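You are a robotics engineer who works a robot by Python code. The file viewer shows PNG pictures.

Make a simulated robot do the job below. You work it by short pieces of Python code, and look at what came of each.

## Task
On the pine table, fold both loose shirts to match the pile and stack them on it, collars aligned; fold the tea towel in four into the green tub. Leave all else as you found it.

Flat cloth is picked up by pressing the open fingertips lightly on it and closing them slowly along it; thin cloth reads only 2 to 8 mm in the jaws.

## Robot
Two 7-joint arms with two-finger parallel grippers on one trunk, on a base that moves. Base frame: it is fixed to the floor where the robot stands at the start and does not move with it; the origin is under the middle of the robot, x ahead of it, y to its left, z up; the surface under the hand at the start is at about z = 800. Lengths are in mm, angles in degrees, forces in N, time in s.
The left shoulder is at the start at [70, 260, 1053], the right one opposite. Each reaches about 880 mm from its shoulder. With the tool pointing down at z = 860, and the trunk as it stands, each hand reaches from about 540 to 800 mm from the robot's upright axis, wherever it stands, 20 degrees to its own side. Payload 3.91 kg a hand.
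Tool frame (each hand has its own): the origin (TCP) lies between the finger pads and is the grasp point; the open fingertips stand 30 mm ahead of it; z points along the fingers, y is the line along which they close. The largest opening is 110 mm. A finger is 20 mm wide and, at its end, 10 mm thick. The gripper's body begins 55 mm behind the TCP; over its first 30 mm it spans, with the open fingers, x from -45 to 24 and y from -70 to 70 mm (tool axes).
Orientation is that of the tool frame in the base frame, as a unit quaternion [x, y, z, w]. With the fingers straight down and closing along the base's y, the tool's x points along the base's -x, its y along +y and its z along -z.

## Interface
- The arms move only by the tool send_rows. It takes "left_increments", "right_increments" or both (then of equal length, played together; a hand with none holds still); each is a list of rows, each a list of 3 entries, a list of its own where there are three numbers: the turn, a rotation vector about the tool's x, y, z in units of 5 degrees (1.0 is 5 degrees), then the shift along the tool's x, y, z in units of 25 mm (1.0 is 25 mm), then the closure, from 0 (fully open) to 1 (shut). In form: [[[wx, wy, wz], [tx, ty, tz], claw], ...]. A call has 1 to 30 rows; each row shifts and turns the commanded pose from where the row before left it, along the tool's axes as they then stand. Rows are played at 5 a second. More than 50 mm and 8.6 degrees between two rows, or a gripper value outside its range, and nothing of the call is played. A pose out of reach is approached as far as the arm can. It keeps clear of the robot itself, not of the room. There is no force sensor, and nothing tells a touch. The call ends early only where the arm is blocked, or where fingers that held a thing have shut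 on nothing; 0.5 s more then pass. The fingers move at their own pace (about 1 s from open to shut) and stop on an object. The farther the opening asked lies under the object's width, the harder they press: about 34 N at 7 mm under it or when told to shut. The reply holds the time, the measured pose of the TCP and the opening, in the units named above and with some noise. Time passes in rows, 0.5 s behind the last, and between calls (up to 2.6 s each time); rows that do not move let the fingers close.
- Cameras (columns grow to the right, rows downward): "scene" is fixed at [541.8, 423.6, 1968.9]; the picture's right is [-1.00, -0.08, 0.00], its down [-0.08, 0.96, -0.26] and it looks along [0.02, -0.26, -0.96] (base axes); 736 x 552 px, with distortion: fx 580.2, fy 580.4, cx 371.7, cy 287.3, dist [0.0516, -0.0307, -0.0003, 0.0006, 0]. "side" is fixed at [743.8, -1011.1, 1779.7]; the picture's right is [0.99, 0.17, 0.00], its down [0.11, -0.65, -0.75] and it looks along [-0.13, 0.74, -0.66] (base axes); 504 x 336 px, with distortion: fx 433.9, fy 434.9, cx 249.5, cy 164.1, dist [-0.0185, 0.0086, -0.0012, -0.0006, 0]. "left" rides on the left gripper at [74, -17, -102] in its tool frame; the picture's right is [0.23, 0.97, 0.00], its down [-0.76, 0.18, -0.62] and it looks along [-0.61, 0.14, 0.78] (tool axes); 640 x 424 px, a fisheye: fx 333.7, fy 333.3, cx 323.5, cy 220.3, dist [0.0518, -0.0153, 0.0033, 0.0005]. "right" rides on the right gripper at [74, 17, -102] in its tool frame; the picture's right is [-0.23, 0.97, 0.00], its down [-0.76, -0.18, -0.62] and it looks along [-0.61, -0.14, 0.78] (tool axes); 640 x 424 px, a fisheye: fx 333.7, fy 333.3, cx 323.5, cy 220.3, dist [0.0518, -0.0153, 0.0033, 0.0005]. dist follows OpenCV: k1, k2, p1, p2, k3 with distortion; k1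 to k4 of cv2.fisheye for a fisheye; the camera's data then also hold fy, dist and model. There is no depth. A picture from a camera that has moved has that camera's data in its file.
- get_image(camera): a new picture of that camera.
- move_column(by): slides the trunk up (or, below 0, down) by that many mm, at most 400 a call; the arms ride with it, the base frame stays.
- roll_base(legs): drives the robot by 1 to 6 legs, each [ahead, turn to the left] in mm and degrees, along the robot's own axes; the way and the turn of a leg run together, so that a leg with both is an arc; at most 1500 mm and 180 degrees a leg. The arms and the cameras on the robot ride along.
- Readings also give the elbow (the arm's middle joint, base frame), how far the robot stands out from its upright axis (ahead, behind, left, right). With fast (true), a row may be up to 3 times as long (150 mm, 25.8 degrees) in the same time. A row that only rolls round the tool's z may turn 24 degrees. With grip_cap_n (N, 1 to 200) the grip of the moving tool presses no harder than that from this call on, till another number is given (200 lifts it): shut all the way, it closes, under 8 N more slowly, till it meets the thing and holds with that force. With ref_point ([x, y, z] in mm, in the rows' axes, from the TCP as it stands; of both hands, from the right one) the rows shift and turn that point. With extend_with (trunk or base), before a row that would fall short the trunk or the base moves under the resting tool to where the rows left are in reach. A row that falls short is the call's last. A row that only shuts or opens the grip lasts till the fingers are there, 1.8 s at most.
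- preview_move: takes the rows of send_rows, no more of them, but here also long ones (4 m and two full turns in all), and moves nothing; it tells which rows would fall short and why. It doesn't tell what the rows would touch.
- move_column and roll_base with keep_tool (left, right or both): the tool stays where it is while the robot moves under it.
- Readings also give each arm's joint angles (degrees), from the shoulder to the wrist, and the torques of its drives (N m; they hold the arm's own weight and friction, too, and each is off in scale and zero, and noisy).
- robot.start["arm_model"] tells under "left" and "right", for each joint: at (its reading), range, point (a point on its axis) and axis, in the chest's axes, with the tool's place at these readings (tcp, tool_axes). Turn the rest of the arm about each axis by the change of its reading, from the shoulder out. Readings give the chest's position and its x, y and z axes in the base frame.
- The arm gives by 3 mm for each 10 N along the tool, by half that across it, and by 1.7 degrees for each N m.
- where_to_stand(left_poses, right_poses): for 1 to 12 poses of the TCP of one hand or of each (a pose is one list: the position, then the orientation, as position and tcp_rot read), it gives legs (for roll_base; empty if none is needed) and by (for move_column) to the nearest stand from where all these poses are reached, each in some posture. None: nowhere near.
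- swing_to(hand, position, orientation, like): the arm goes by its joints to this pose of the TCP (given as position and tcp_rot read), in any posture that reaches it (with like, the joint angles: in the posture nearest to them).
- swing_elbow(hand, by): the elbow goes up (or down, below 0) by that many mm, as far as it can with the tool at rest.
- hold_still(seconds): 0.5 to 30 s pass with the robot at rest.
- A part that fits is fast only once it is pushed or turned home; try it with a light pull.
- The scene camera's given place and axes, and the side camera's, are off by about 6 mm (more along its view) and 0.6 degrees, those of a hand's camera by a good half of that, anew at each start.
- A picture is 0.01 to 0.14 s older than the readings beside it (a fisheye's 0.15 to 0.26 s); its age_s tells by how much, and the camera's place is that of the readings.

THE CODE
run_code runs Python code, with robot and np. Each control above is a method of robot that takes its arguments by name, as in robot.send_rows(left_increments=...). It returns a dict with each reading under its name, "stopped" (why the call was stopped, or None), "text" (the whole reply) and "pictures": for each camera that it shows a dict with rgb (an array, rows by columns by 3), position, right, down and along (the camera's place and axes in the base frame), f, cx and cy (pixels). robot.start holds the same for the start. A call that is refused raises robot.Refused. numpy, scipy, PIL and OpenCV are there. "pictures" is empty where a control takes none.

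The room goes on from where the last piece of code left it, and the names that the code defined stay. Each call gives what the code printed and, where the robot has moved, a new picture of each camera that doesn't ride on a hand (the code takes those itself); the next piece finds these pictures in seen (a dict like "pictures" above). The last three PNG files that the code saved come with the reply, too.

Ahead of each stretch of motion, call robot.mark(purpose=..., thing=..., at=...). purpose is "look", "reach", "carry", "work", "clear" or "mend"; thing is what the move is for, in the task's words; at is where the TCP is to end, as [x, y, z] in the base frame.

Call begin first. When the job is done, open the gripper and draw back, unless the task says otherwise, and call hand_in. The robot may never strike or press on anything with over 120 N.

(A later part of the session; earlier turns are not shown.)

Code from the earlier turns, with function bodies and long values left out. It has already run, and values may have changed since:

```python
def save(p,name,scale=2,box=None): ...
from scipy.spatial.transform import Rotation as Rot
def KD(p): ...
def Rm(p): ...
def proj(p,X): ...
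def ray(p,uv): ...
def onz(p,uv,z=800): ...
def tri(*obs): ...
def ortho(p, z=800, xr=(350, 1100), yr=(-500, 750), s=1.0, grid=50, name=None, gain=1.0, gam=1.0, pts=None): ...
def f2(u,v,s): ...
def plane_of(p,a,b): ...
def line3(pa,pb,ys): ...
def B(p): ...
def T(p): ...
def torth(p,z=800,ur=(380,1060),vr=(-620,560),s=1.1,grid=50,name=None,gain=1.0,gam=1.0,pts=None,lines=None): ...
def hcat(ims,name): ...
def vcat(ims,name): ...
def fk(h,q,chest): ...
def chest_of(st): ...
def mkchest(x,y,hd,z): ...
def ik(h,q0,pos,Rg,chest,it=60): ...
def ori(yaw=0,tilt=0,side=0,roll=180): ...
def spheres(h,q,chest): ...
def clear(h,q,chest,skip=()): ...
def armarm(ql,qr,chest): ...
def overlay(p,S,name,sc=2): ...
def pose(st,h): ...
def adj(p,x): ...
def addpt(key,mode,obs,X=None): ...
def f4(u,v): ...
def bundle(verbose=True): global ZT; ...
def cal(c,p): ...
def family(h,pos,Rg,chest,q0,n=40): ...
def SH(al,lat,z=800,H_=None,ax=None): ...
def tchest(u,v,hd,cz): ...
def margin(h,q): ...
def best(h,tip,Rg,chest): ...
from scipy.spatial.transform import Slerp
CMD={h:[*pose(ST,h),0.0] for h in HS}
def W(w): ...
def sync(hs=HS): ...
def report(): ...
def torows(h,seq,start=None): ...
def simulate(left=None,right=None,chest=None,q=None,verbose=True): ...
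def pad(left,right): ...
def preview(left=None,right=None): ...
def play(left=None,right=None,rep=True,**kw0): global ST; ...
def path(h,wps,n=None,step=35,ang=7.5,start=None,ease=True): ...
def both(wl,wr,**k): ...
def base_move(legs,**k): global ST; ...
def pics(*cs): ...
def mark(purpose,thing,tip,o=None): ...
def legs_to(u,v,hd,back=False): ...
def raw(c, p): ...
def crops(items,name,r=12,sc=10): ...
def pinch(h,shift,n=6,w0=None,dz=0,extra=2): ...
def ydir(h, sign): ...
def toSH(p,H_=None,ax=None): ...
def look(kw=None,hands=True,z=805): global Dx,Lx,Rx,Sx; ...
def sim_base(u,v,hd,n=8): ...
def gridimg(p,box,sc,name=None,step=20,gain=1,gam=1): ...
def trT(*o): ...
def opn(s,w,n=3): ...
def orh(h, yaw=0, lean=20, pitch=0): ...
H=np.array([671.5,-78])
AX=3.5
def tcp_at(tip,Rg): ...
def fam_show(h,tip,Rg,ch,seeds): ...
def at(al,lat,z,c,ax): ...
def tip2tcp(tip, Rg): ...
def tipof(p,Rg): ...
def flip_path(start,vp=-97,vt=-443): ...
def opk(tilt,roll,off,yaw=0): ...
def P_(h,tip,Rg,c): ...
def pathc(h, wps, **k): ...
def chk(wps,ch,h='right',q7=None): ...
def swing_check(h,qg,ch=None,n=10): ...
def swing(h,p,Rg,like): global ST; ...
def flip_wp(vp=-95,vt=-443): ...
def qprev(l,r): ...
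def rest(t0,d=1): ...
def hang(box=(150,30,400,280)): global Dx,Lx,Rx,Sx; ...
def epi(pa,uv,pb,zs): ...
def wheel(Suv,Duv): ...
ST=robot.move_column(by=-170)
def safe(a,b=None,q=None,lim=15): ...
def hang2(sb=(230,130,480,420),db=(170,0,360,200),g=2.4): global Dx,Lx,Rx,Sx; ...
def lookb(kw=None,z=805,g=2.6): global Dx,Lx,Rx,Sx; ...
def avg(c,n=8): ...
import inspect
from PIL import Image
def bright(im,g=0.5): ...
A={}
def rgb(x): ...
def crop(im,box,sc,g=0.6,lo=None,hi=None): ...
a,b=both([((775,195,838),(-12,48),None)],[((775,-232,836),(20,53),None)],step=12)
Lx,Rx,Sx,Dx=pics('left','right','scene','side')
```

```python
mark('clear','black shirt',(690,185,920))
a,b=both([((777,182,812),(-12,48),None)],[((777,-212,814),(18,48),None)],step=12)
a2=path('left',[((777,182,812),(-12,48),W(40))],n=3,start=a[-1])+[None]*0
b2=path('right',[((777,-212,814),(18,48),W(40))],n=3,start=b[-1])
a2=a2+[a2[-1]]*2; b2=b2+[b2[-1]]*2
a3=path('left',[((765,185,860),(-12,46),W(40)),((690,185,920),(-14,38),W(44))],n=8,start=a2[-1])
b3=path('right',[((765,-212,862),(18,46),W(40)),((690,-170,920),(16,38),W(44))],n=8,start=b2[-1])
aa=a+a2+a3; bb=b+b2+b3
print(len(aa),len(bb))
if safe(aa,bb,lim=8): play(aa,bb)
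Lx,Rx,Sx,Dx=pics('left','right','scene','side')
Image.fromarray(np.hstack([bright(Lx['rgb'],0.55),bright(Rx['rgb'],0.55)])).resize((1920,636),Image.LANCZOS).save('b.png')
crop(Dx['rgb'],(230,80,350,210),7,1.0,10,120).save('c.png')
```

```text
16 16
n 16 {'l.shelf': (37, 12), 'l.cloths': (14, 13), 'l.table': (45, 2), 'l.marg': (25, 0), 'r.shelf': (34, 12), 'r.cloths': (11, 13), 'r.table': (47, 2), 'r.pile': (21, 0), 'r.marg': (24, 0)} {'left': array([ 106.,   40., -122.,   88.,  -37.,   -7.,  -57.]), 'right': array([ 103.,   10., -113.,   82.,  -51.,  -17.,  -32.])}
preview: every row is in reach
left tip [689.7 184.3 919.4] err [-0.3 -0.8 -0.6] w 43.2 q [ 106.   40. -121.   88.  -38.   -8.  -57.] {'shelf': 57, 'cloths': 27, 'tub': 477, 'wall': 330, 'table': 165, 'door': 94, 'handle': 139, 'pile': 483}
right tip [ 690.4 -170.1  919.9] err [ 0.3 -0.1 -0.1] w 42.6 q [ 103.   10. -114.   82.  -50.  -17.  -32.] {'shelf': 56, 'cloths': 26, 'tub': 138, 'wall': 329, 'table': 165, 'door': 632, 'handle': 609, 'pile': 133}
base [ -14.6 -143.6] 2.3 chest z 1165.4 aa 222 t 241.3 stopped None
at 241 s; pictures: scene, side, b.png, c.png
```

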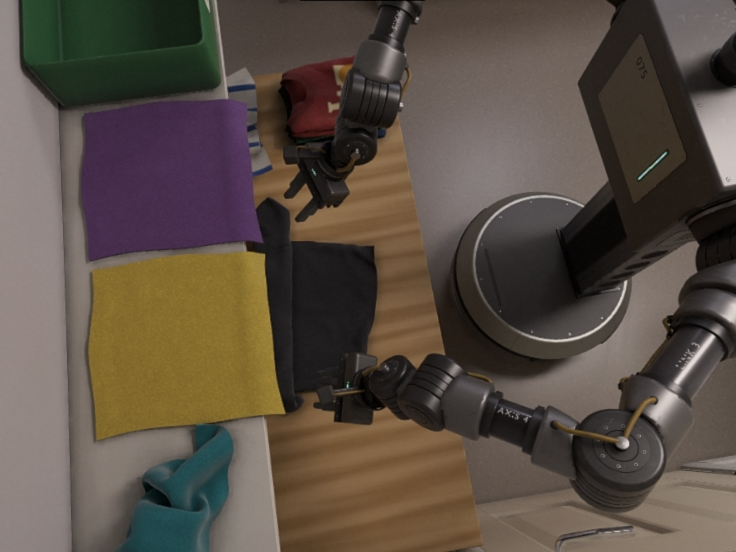

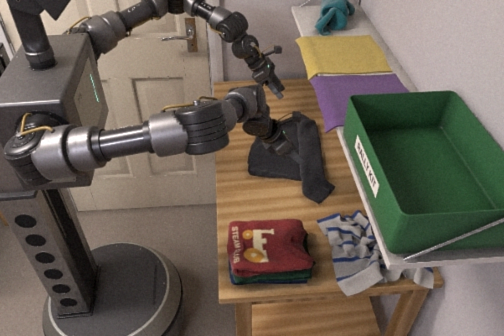

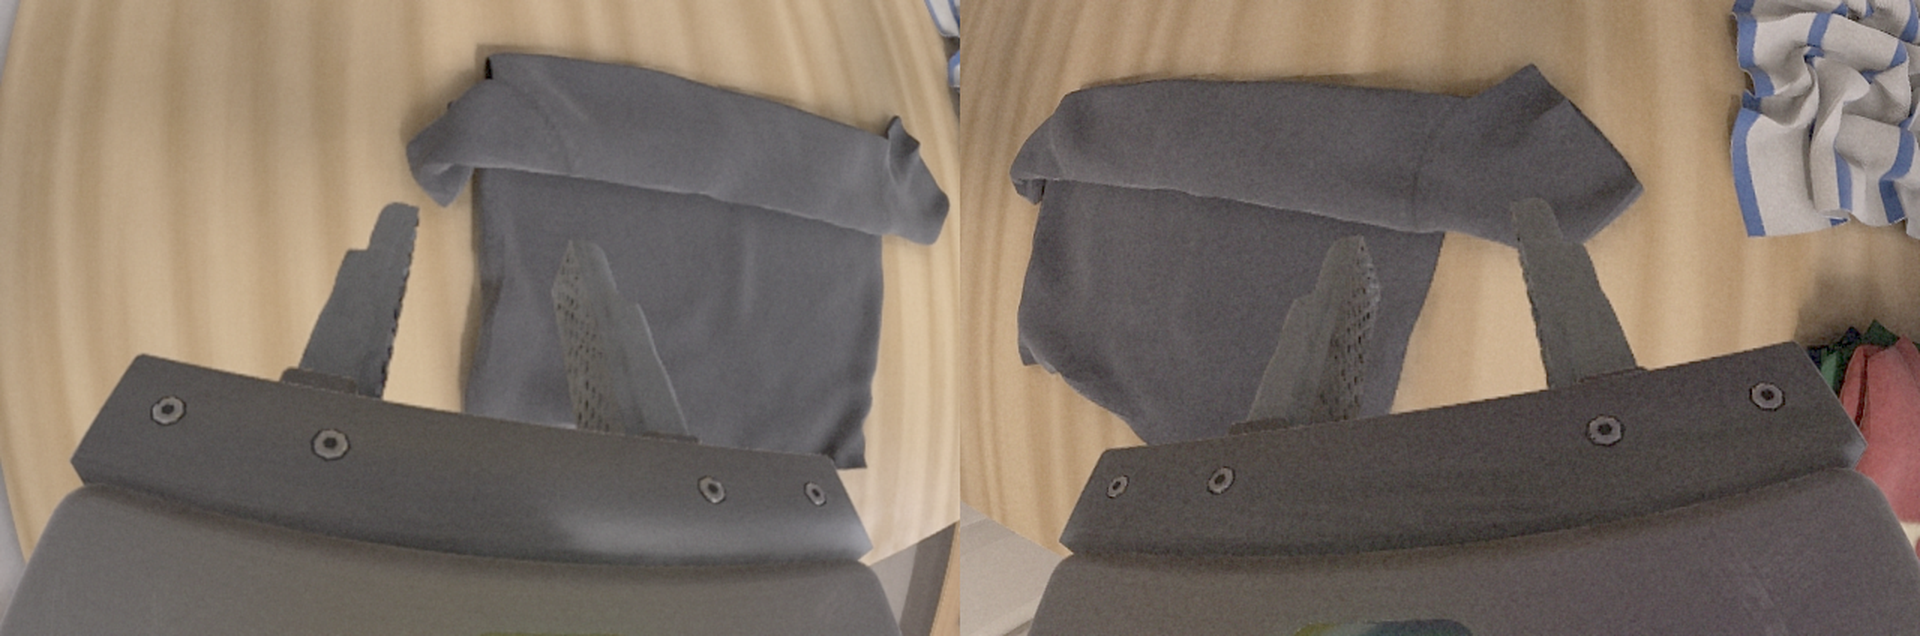

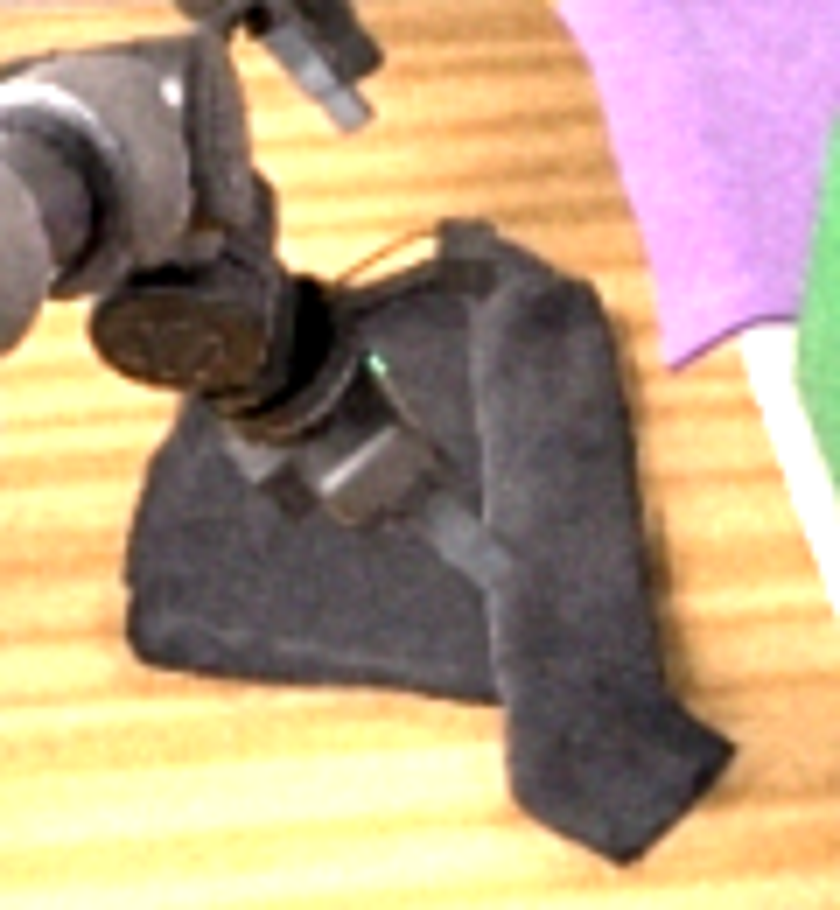

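```python
A={c:avg(c) for c in ['scene','left','right']}
def boost(p,lo=5,hi=110):
    q=dict(p); q['rgb']=(np.clip((np.asarray(p['rgb'],float)-lo)/(hi-lo),0,1)*255).astype(np.uint8); return q
kw=dict(ur=(480,900),vr=(-320,280),s=1.8,grid=50)
torth(boost(A['left'],5,90),z=810,name='a.png',**kw)
torth(boost(A['right'],5,90),z=810,name='b.png',**kw)
torth(boost(A['scene'],5,70),z=808,name='c.png',**kw)
```

```text
at 241 s; pictures: a.png, b.png, c.png
```

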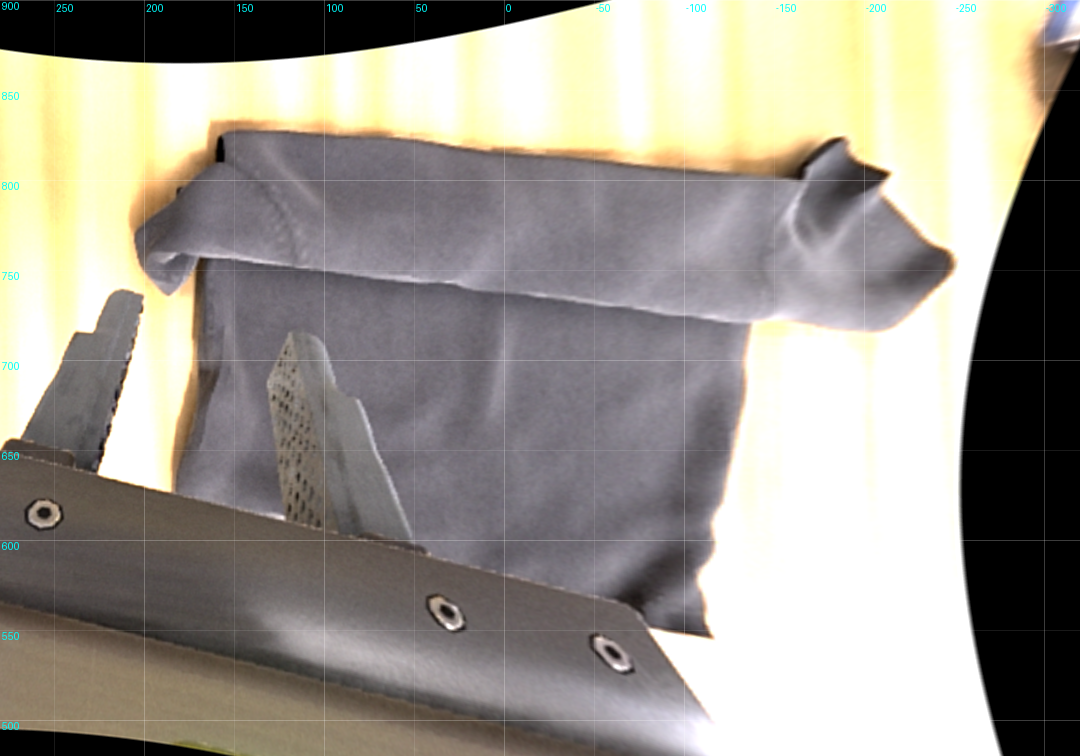

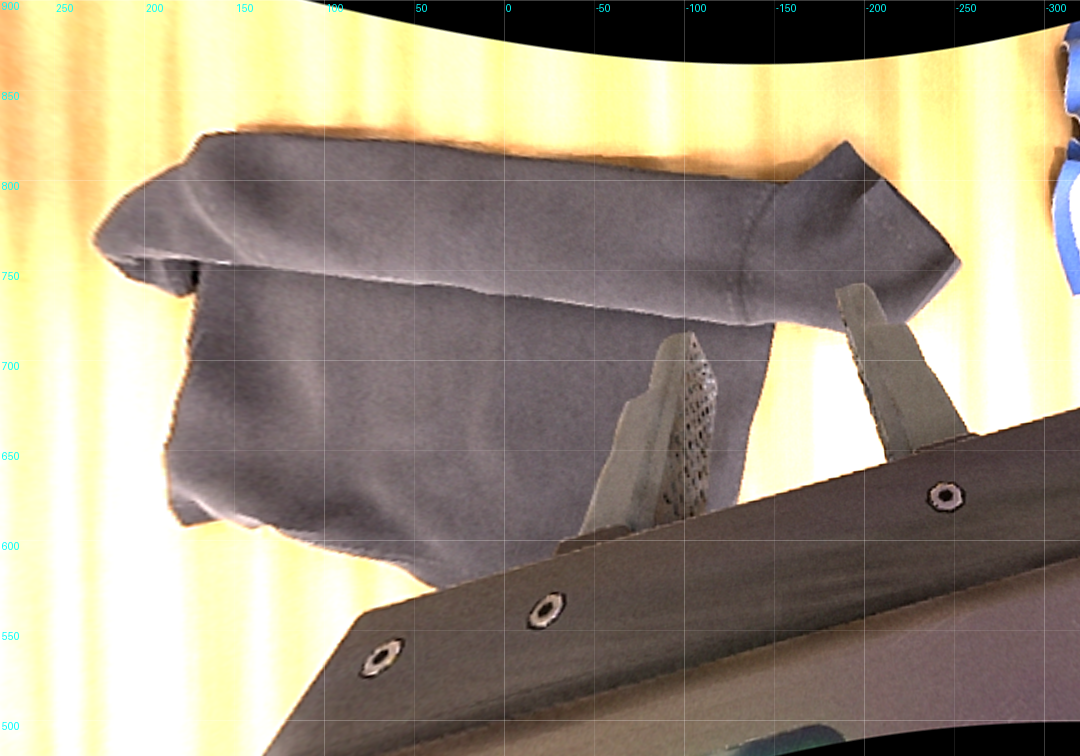

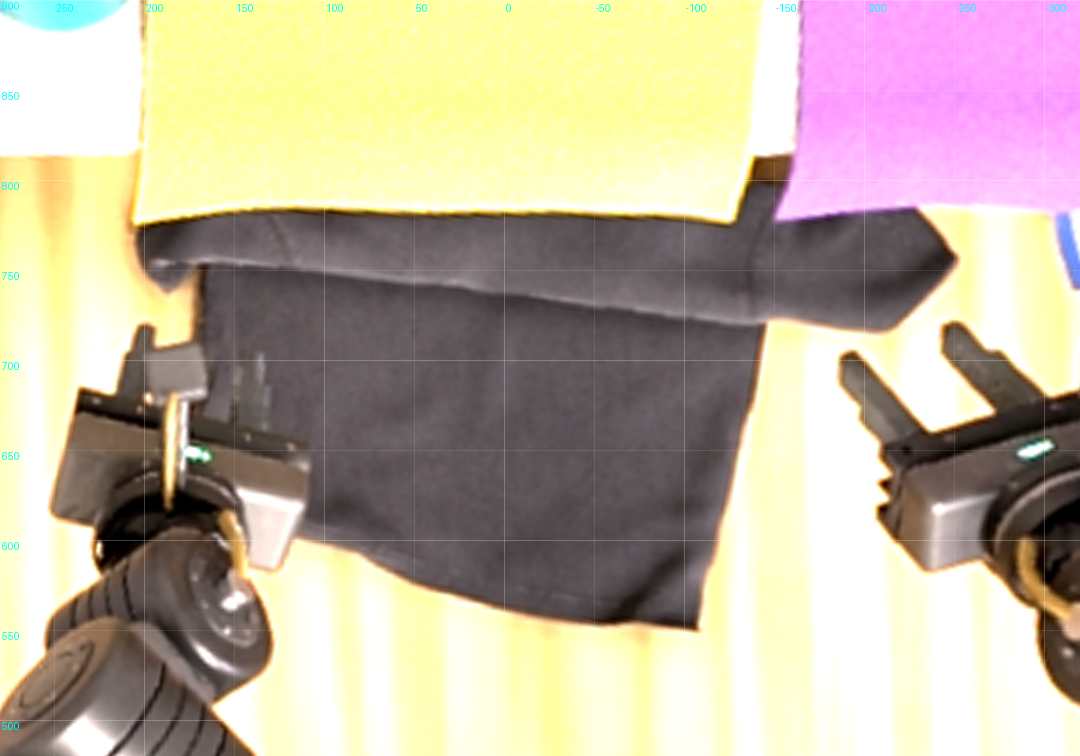

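```python
print(H,AX)
np.set_printoptions(precision=2,suppress=True)
for h in ['left','right']:
    M=orh(h,0,20,0); print(h,np.array(M if not hasattr(M,'as_matrix') else M.as_matrix()))
print(ori(0,0)); print(ori(0,30))
print(orh('left',0,0,30))
```

```text
[671.5 -78. ] 3.5
left [[-0.23  0.97  0.08]
 [ 0.91  0.24 -0.33]
 [-0.34 -0.   -0.94]]
right [[ 0.23 -0.97 -0.08]
 [-0.91 -0.24  0.33]
 [-0.34 -0.   -0.94]]
[[ 0.97  0.24  0.  ]
 [ 0.24 -0.97  0.  ]
 [ 0.    0.   -1.  ]]
[[ 0.84  0.24  0.49]
 [ 0.21 -0.97  0.12]
 [ 0.5   0.   -0.87]]
[[-0.24  0.84  0.49]
 [ 0.97  0.21  0.12]
 [ 0.    0.5  -0.87]]
at 241 s; pictures: none, as the robot has not moved
```

```python
oL=orh('left',-8,20,12); oR=orh('right',-6,15,8)
pL=np.array([636,157.5]); pR=np.array([585,-91.])
mark('reach','black shirt',(*pL,800),oL)
a=path('left',[((645,170,875),orh('left',-40,10,15) if False else Slerp([0,1],Rot.from_matrix([CMD['left'][1],oL]))(0.65).as_matrix(),W(42)),((*pL,828),oL,W(42))],n=14)
b=path('right',[((610,-115,875),Slerp([0,1],Rot.from_matrix([CMD['right'][1],oR]))(0.65).as_matrix(),W(42)),((*pR,828),oR,W(42))],n=14)
a,b=pad(a,b)
a2=path('left',[((*pL,800),oL,None)],n=4,start=a[-1]); b2=path('right',[((*pR,800),oR,None)],n=4,start=b[-1])
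print(safe(a+a2,b+b2))
```

```text
Traceback (most recent call last):
  File "code93", line 3, in <module>
    mark('reach','black shirt',(*pL,800),oL)
    ~~~~^^^^^^^^^^^^^^^^^^^^^^^^^^^^^^^^^^^^
  File "code11", line 92, in mark
    robot.mark(purpose=purpose,thing=thing,at=[float(round(x)) for x in at])
                                                     ~~~~~^^^
TypeError: type numpy.ndarray doesn't define __round__ method
at 241 s; pictures: none, as the robot has not moved
```

```python
def mark(purpose,thing,tip,o=None):
    if o is None: at=B(tip)+np.array([0,0,30.])
    else:
        Rg=o if isinstance(o,np.ndarray) else ori(*o); at=tip2tcp(tip,Rg)
    robot.mark(purpose=purpose,thing=thing,at=[float(round(float(x))) for x in at])
def mid(R0,R1,t): return Slerp([0,1],Rot.from_matrix([R0,R1]))(t).as_matrix()
a=path('left',[((645,170,875),mid(CMD['left'][1],oL,0.65),W(42)),((*pL,828),oL,W(42))],n=14)
b=path('right',[((610,-115,875),mid(CMD['right'][1],oR,0.65),W(42)),((*pR,828),oR,W(42))],n=14)
a,b=pad(a,b)
a2=path('left',[((*pL,800),oL,None)],n=4,start=a[-1]); b2=path('right',[((*pR,800),oR,None)],n=4,start=b[-1])
ok=safe(a+a2,b+b2); print(ok)
```

```text
n 21 {'l.cloths': (28, 0), 'l.marg': (25, 12), 'r.cloths': (30, 0), 'r.marg': (10, 10)} {'left': array([  86.,   34., -103.,   66.,  -56.,   17.,   23.]), 'right': array([ 81.,   1., -89.,  67., -70., -11.,  69.])}
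preview: every row is in reach
True
at 241 s; pictures: scene, side
```

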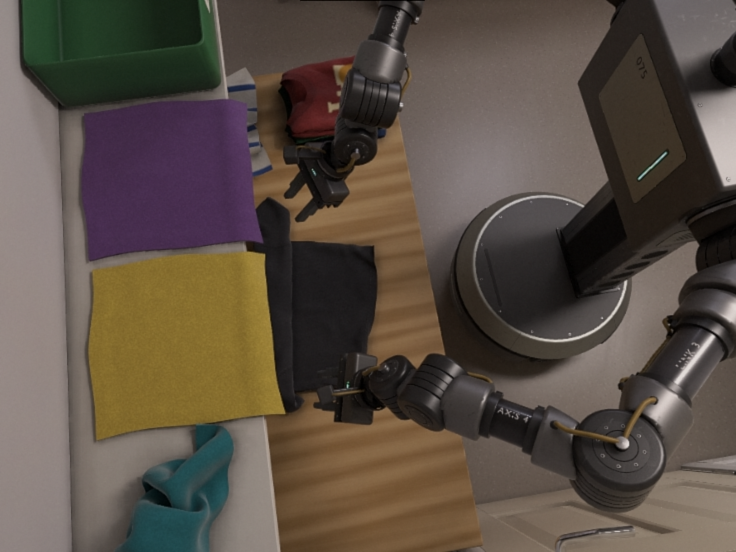

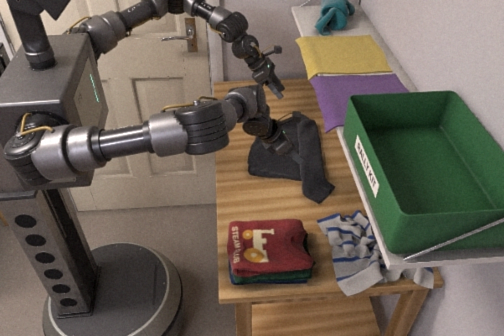

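```python
oL=orh('left',-8,22,0); oR=orh('right',-6,18,0)
a=path('left',[((645,170,875),mid(CMD['left'][1],oL,0.65),W(42)),((*pL,828),oL,W(42))],n=14)
b=path('right',[((610,-115,875),mid(CMD['right'][1],oR,0.65),W(42)),((*pR,828),oR,W(42))],n=14)
a,b=pad(a,b)
a2=path('left',[((*pL,800),oL,None)],n=4,start=a[-1]); b2=path('right',[((*pR,800),oR,None)],n=4,start=b[-1])
ok=safe(a+a2,b+b2); print(ok)
if ok:
    mark('reach','black shirt',(*pL,800),oL)
    play(a+a2,b+b2)
    Lx,Rx,Sx,Dx=pics('left','right','scene','side')
    Image.fromarray(np.hstack([bright(Lx['rgb'],0.55),bright(Rx['rgb'],0.55)])).resize((1920,636),Image.LANCZOS).save('b.png')
```

```text
n 22 {'l.cloths': (27, 0), 'l.marg': (13, 15), 'r.cloths': (29, 0), 'r.marg': (9, 10)} {'left': array([  87.,   20., -112.,   37.,  -68.,   38.,   13.]), 'right': array([ 80.,   0., -87.,  58., -71.,  -2.,  63.])}
preview: every row is in reach
True
left tip [635.59 156.56 802.34] err [-0.54 -0.94  2.34] w 40.3 q [  88.   20. -112.   38.  -69.   38.   13.] {'shelf': 74, 'cloths': 44, 'tub': 488, 'wall': 311, 'table': 71, 'door': 209, 'handle': 163, 'pile': 486}
right tip [585.52 -90.81 802.48] err [0.46 0.23 2.48] w 42.6 q [ 83.   0. -93.  60. -67.   3.  67.] {'shelf': 122, 'cloths': 92, 'tub': 180, 'wall': 364, 'table': 73, 'door': 588, 'handle': 546, 'pile': 136}
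base [ -14.58 -143.64] 2.3 chest z 1162.5 aa 210 t 246.1 stopped None
at 246 s; pictures: scene, side, b.png
```

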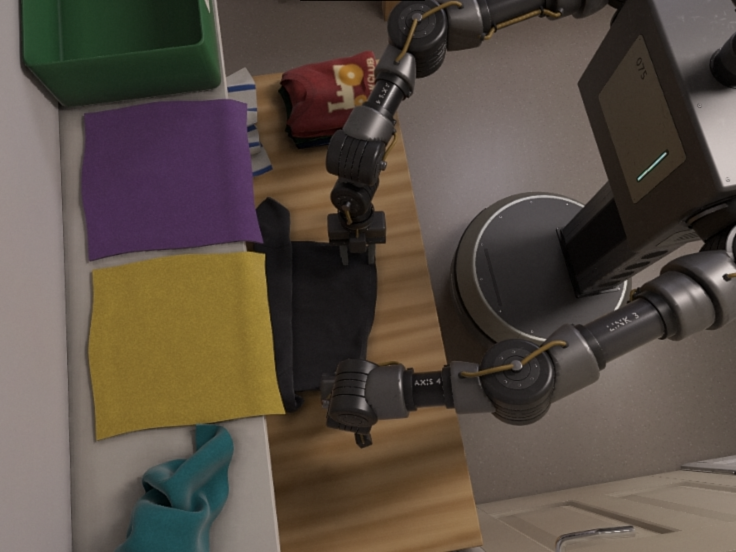

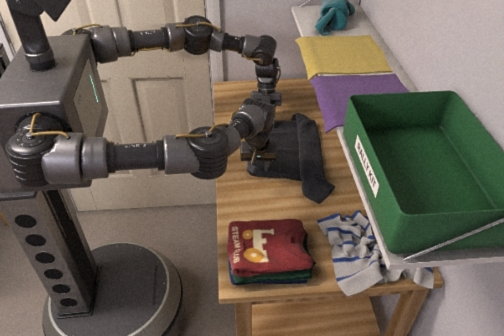

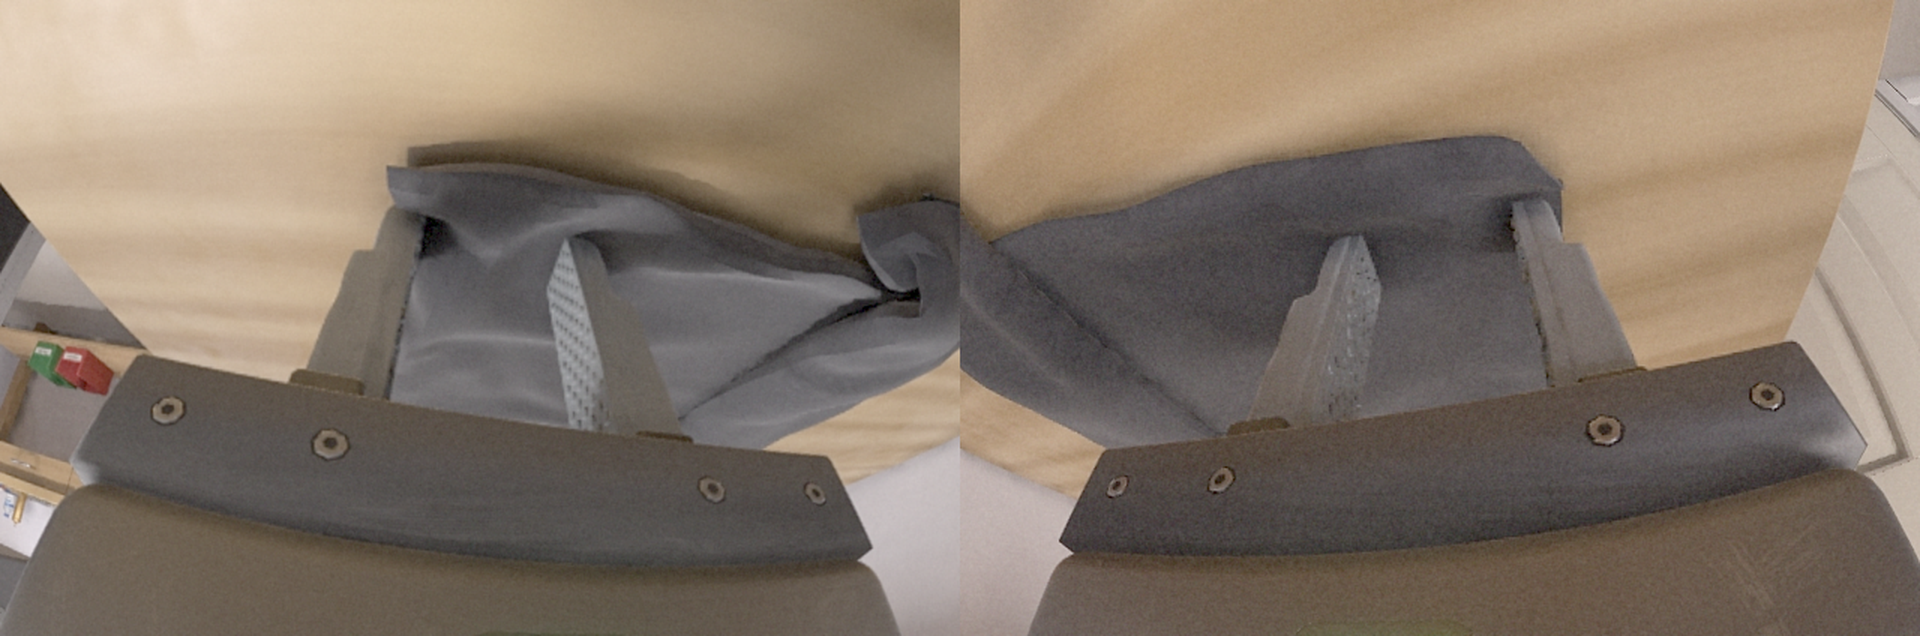

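```python
mark('work','black shirt',(570,105,1290))
play(pinch('left',(0,0),n=7),pinch('right',(0,0),n=7))
oL2=orh('left',0,22,62); oR2=orh('right',0,22,62)
a=pathc('left',[((632,155,860),orh('left',-8,22,6),None),((600,135,1050),orh('left',-4,22,35),None),((585,110,1290),oL2,None)],n=22)
b=pathc('right',[((590,-95,860),orh('right',-6,18,6),None),((590,-120,1050),orh('right',-3,20,35),None),((585,-150,1290),oR2,None)],n=22)
print(safe(a,b))
```

```text
left tip [635.4  156.44 802.33] err [-0.59 -1.13  2.34] w 4.2 q [  88.   20. -112.   38.  -69.   38.   13.] {'shelf': 73, 'cloths': 43, 'tub': 487, 'wall': 311, 'table': 71, 'door': 211, 'handle': 166, 'pile': 486}
right tip [585.47 -90.52 802.48] err [0.51 0.42 2.48] w 3.6 q [ 83.   0. -93.  60. -67.   3.  67.] {'shelf': 121, 'cloths': 91, 'tub': 179, 'wall': 364, 'table': 72, 'door': 588, 'handle': 547, 'pile': 136}
base [ -14.58 -143.64] 2.3 chest z 1162.3 aa 211 t 254.4 stopped None
n 22 {'l.cloths': (45, 2), 'l.door': (31, 13), 'l.marg': (14, 1), 'r.marg': (4, 15)} {'left': array([120.,  51., -73., 111., -69.,  -7.,  51.]), 'right': array([124.,  20., -76., 107., -80., -22.,  78.])}
preview: every row is in reach
True
at 254 s; pictures: scene, side
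```

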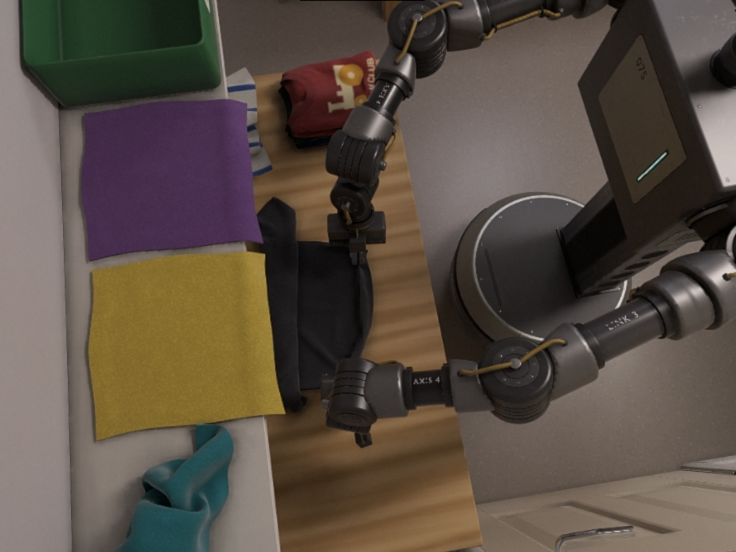

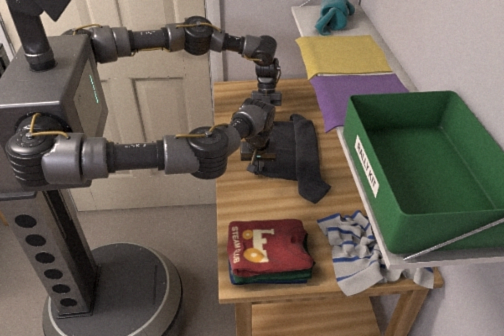

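```python
oL2=orh('left',0,15,75); oR2=orh('right',0,15,75)
a=pathc('left',[((632,155,860),orh('left',-8,20,10),None),((605,130,1050),orh('left',-4,16,48),None),((595,105,1290),oL2,None)],n=22)
b=pathc('right',[((590,-95,860),orh('right',-6,18,10),None),((598,-125,1050),orh('right',-3,16,48),None),((595,-155,1290),oR2,None)],n=22)
if safe(a,b): play(a,b)
Lx,Rx,Sx,Dx=pics('left','right','scene','side')
Image.fromarray(np.hstack([bright(Lx['rgb'],0.55),bright(Rx['rgb'],0.55)])).resize((1920,636),Image.LANCZOS).save('b.png')
crop(Dx['rgb'],(200,20,360,220),5,0.6).save('c.png')
crop(Sx['rgb'],(240,170,440,420),4,0.6).save('a.png')
```

```text
n 22 {'l.door': (26, 11), 'l.marg': (15, 0), 'r.marg': (2, 14)} {'left': array([117.,  50., -75., 120., -67., -28.,  54.]), 'right': array([128.,  16., -87., 112., -82., -36.,  89.])}
preview: every row is in reach
left tip [ 596.78  109.75 1289.37] err [ 0.16 -1.47 -0.2 ] w 3.9 q [119.  50. -77. 121. -66. -28.  54.] {'shelf': 243, 'cloths': 220, 'tub': 467, 'wall': 453, 'table': 434, 'door': 46, 'handle': 179, 'pile': 577}
right tip [ 597.58 -161.41 1289.73] err [ 0.97 -0.08  0.2 ] w 3.4 q [ 139.   14. -103.  114.  -68.  -32.   93.] {'shelf': 243, 'cloths': 220, 'tub': 246, 'wall': 452, 'table': 435, 'door': 662, 'handle': 643, 'pile': 397}
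base [ -14.58 -143.64] 2.3 chest z 1163.3 aa 220 t 259.3 stopped None
at 259 s; pictures: scene, side, b.png, c.png, a.png
```

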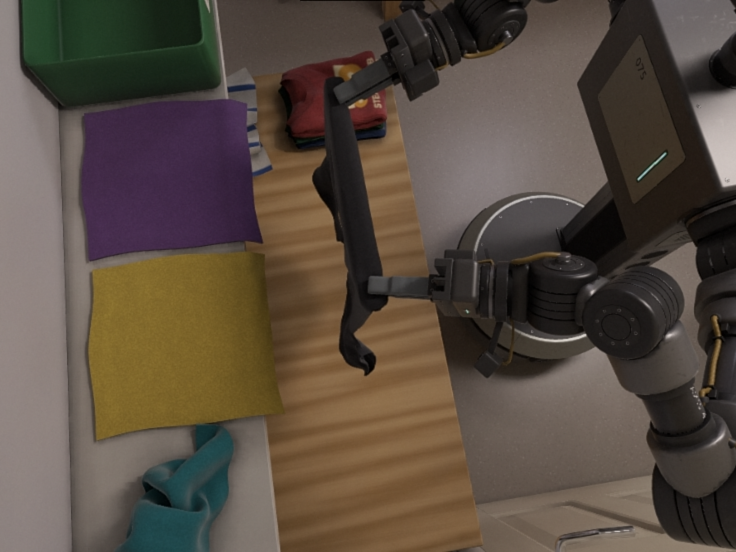

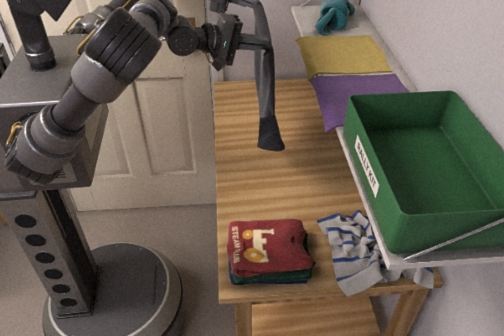

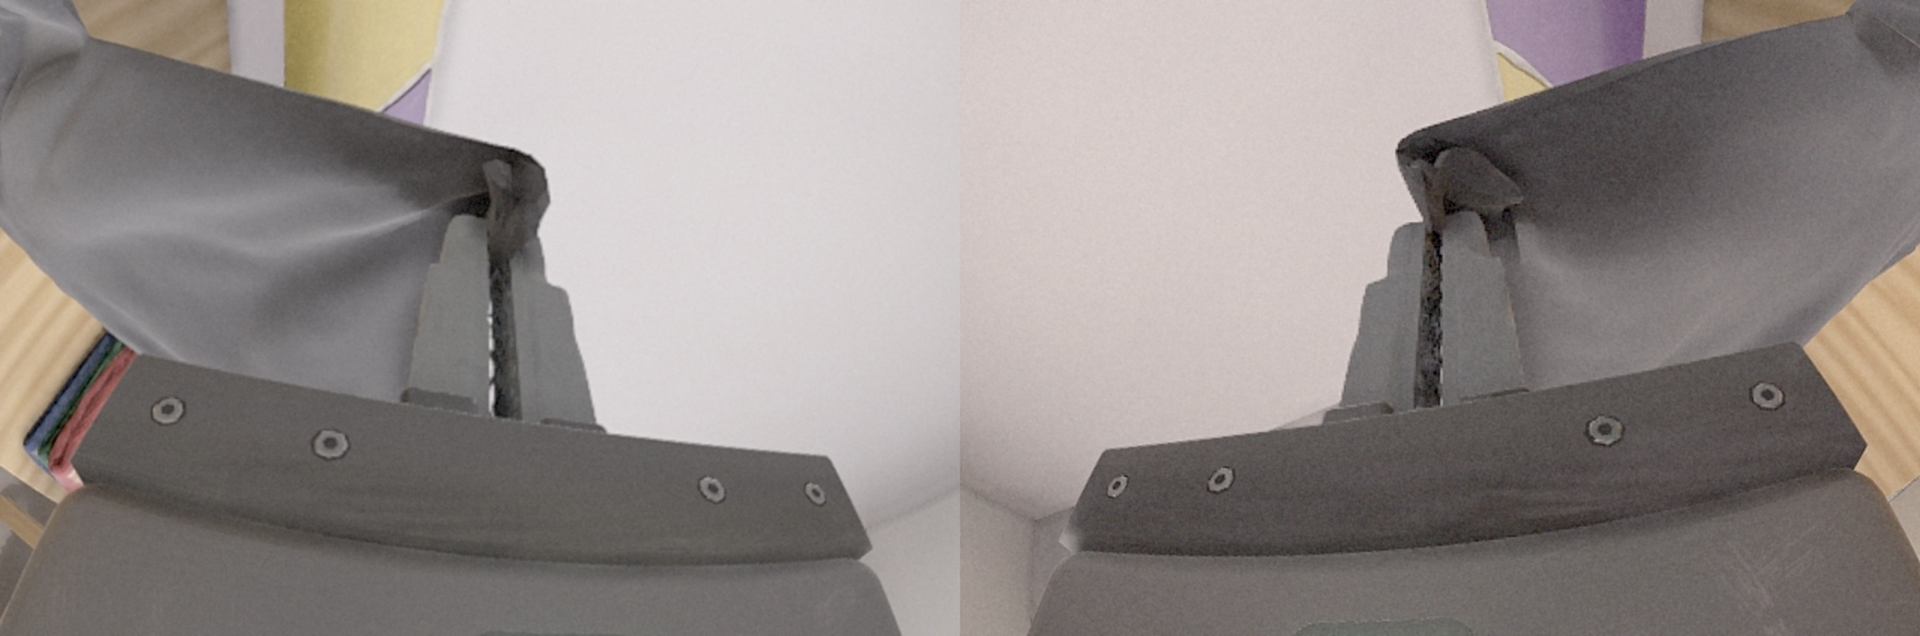

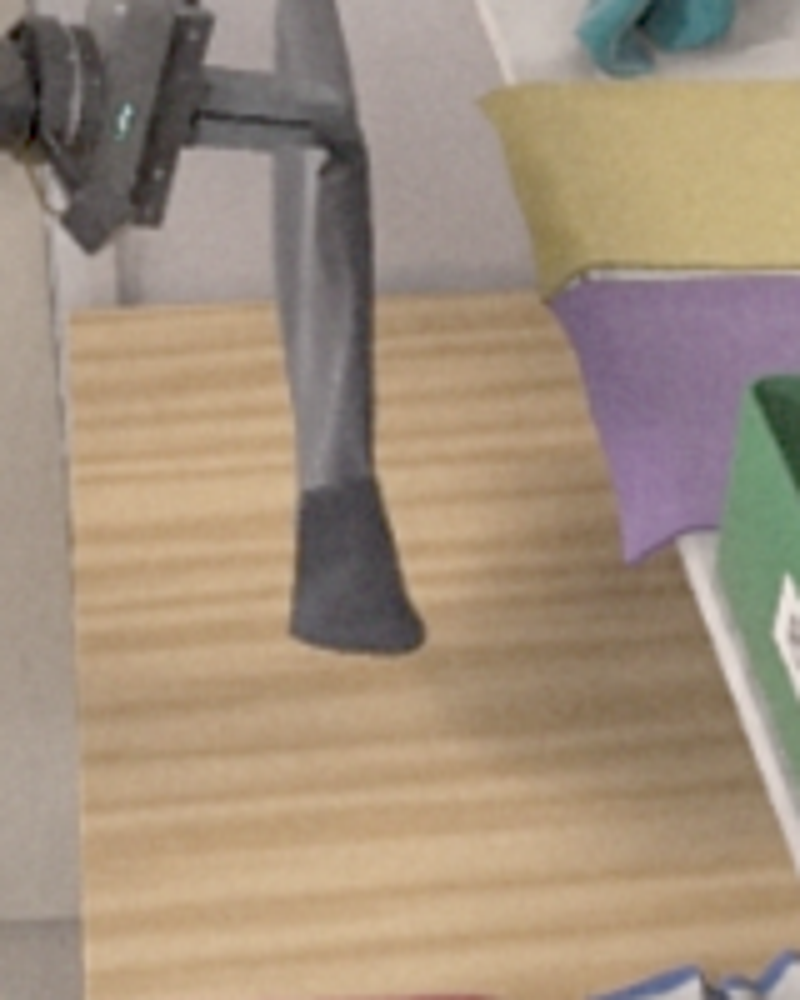

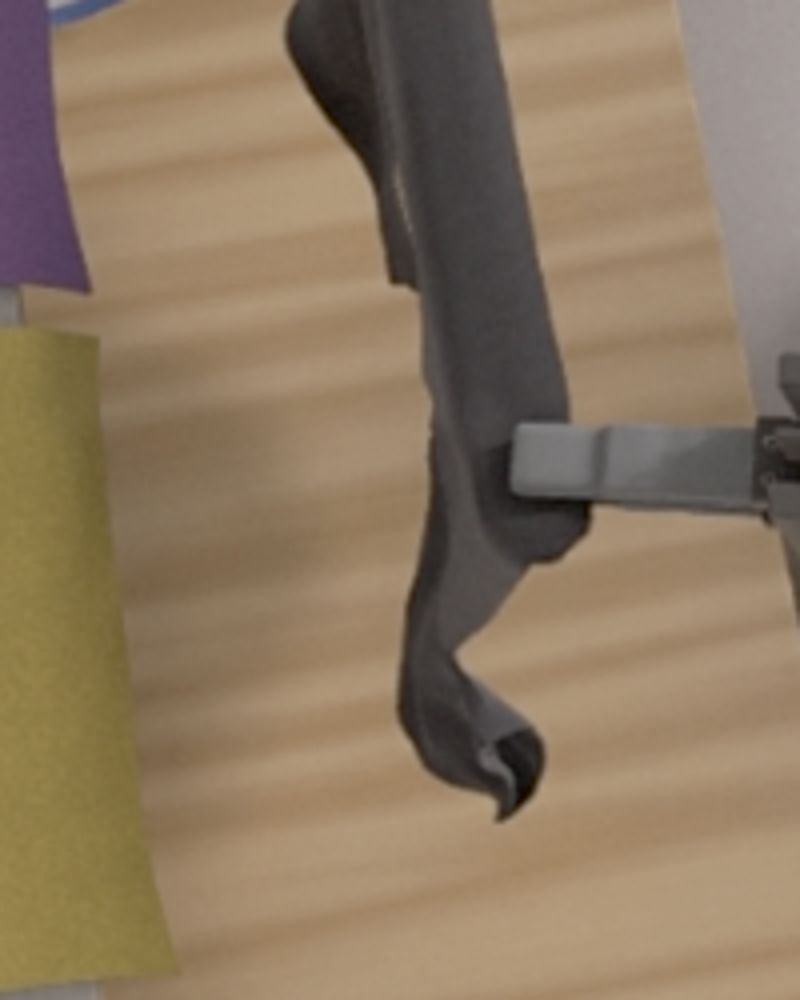

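```python
A={c:avg(c) for c in ['scene','left','right','side']}
crop(A['scene']['rgb'],(305,150,385,260),9,0.7).save('a.png')
hcat([np.array(crop(A['left']['rgb'],(0,0,340,300),2.6,0.6)),np.array(crop(A['right']['rgb'],(300,0,640,300),2.6,0.6))],'b.png')
for z in (850,870,890): print(z,T(onz(A['scene'],(337,241),z)[0]).round(0))
print(trT((A['scene'],(318,176)),(A['side'],(284,148))))
```

```text
Traceback (most recent call last):
  File "code98", line 3, in <module>
    hcat([np.array(crop(A['left']['rgb'],(0,0,340,300),2.6,0.6)),np.array(crop(A['right']['rgb'],(300,0,640,300),2.6,0.6))],'b.png')
    ~~~~^^^^^^^^^^^^^^^^^^^^^^^^^^^^^^^^^^^^^^^^^^^^^^^^^^^^^^^^^^^^^^^^^^^^^^^^^^^^^^^^^^^^^^^^^^^^^^^^^^^^^^^^^^^^^^^^^^^^^^^^^^^^
  File "code5", line 28, in hcat
    W=sum(i.width for i in ims);H=max(i.height for i in ims);o=Image.new('RGB',(W,H));x=0
  File "code5", line 28, in <genexpr>
    W=sum(i.width for i in ims);H=max(i.height for i in ims);o=Image.new('RGB',(W,H));x=0
          ^^^^^^^
AttributeError: 'numpy.ndarray' object has no attribute 'width'
at 261 s; pictures: a.png
```

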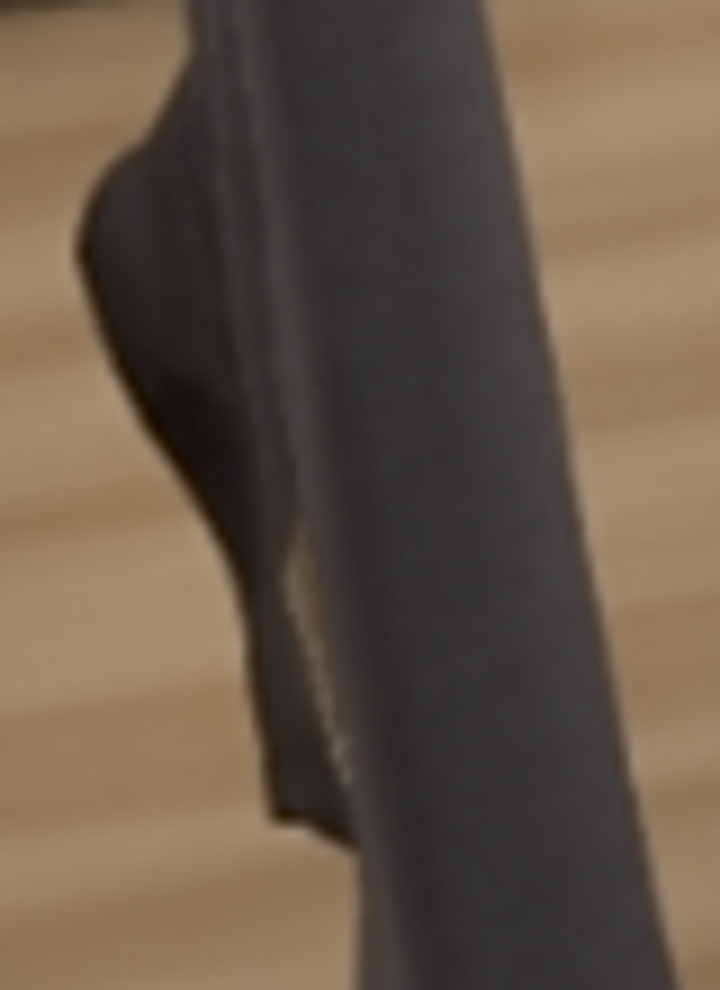

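```python
print({k:v for k,v in ST.items() if 'stand' in k or 'out' in k})
c=-40
for (u,z,pit,ln) in [(450,1250,70,30),(450,1250,60,35),(470,1250,75,25)]:
    a=pathc('left',[((u,c+122,z),orh('left',0,ln,pit),None)]); b=pathc('right',[((u,c-122,z),orh('right',0,ln,pit),None)])
    a,b=pad(a,b); simulate(a,b); print(preview(a,b))
```

```text
{"left joints allow a turn about the tool's z of": [230.0, -120.0], "right joints allow a turn about the tool's z of": [80.0, -270.0], 'stands out': [620.0, 280.0, 600.0, 390.0]}
n 6 {'l.door': (-2, 4), 'l.marg': (2, 4), 'l.ok': (-8, 5), 'r.marg': (3, 4), 'r.ok': (-9, 5)} {'left': array([ 167.,   60., -133.,  142.,  -31.,  -12.,   62.]), 'right': array([ 165.,   16., -123.,  141.,  -36.,  -30.,  106.])}
preview: every row is in reach
every row is in reach
n 5 {'l.door': (-11, 4), 'l.marg': (7, 4), 'r.marg': (5, 4)} {'left': array([121.,  65., -69., 137., -61.,   2.,  66.]), 'right': array([141.,  30., -91., 139., -59., -19., 102.])}
preview: every row is in reach
every row is in reach
n 5 {'l.door': (19, 2), 'l.marg': (2, 3), 'l.ok': (-13, 4), 'r.marg': (2, 4)} {'left': array([ 164.,   56., -135.,  142.,  -29.,  -22.,   61.]), 'right': array([ 166.,    7., -125.,  142.,  -43.,  -39.,  117.])}
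preview: left hand would fall short: row 5 (row 5: joint 4 at its end (1 is at the shoulder); short by 15.0 mm and 1.0 degrees; the last pose is in reach with the trunk moved by -50.0 mm; with extend_with the robot looks for a place from which the rows are in reach)
left hand would fall short: row 5 (row 5: joint 4 at its end (1 is at the shoulder); short by 15.0 mm and 1.0 degrees; the last pose is in reach with the trunk moved by -50.0 mm; with extend_with the robot looks for a place from which the rows are in reach)
at 261 s; pictures: scene, side
```

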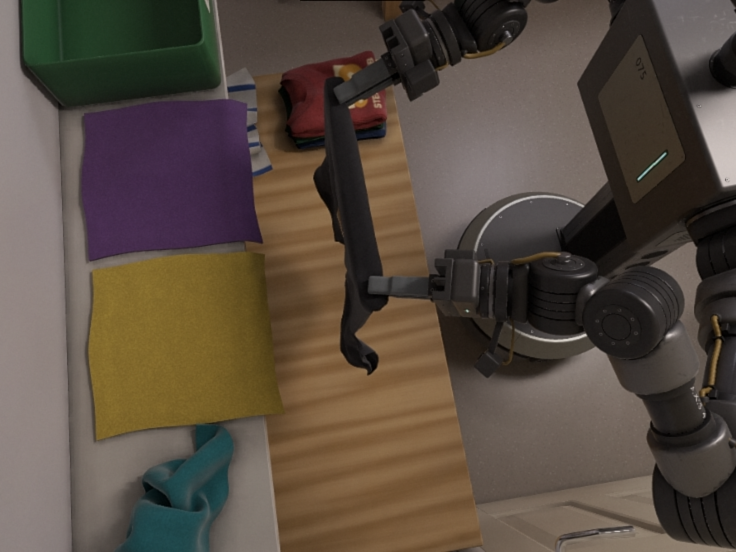

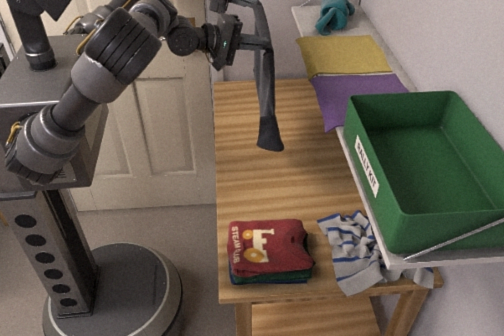

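```python
sim_base(-184.5,-150.5,2.3)
mark('work','black shirt',(427,103,1290),oL2)
base_move([[-170.,0.]])
A={c:avg(c,4) for c in ['scene','side']}
crop(A['scene']['rgb'],(370,60,530,400),3.2,0.65).save('a.png')
crop(A['side']['rgb'],(150,0,290,200),5,0.65).save('c.png')
```

```text
base sweep {'ldoor': 45}
left tip [ 422.99  107.23 1290.73] err [0. 0. 0.] w 3.9 q [119.  50. -77. 121. -66. -28.  55.] {'shelf': 391, 'cloths': 363, 'tub': 558, 'wall': 627, 'table': 453, 'door': 50, 'handle': 214, 'pile': 596}
right tip [ 425.59 -163.75 1290.49] err [0. 0. 0.] w 3.4 q [ 139.   14. -103.  114.  -68.  -32.   93.] {'shelf': 388, 'cloths': 360, 'tub': 391, 'wall': 624, 'table': 452, 'door': 665, 'handle': 639, 'pile': 423}
base [-187.34 -147.46] 2.1 chest z 1163.3 aa 220 t 262.6 stopped None
at 263 s; pictures: scene, side, a.png, c.png
```

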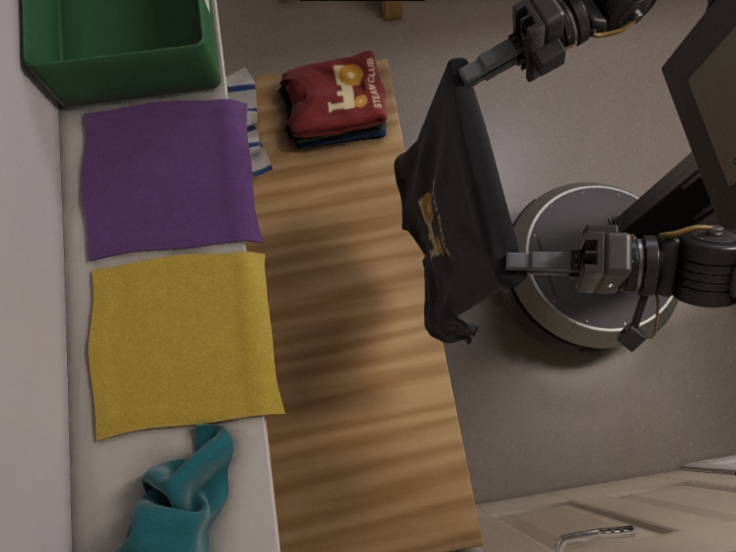

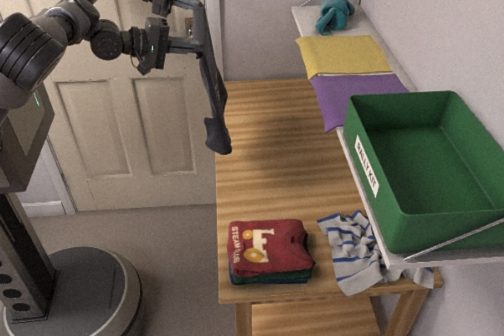

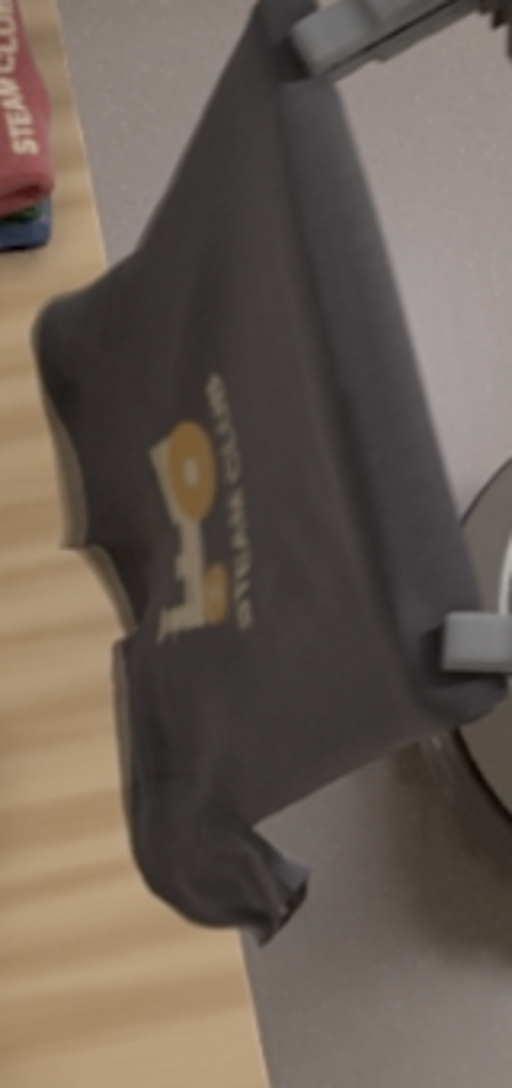

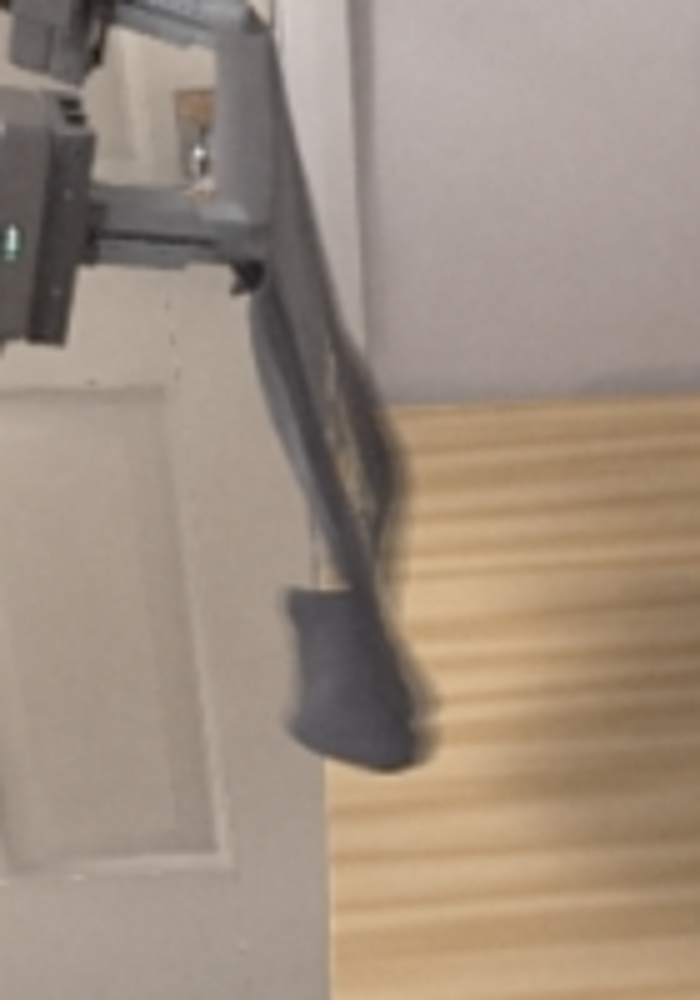

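```python
A={c:avg(c,4) for c in ['scene','side']}
gridimg(A['scene'],(385,130,505,360),4.5,'a.png',step=20,gam=0.7)
gridimg(A['side'],(180,20,260,170),7,'c.png',step=10,gam=0.7)
```

```text
at 266 s; pictures: a.png, c.png
```

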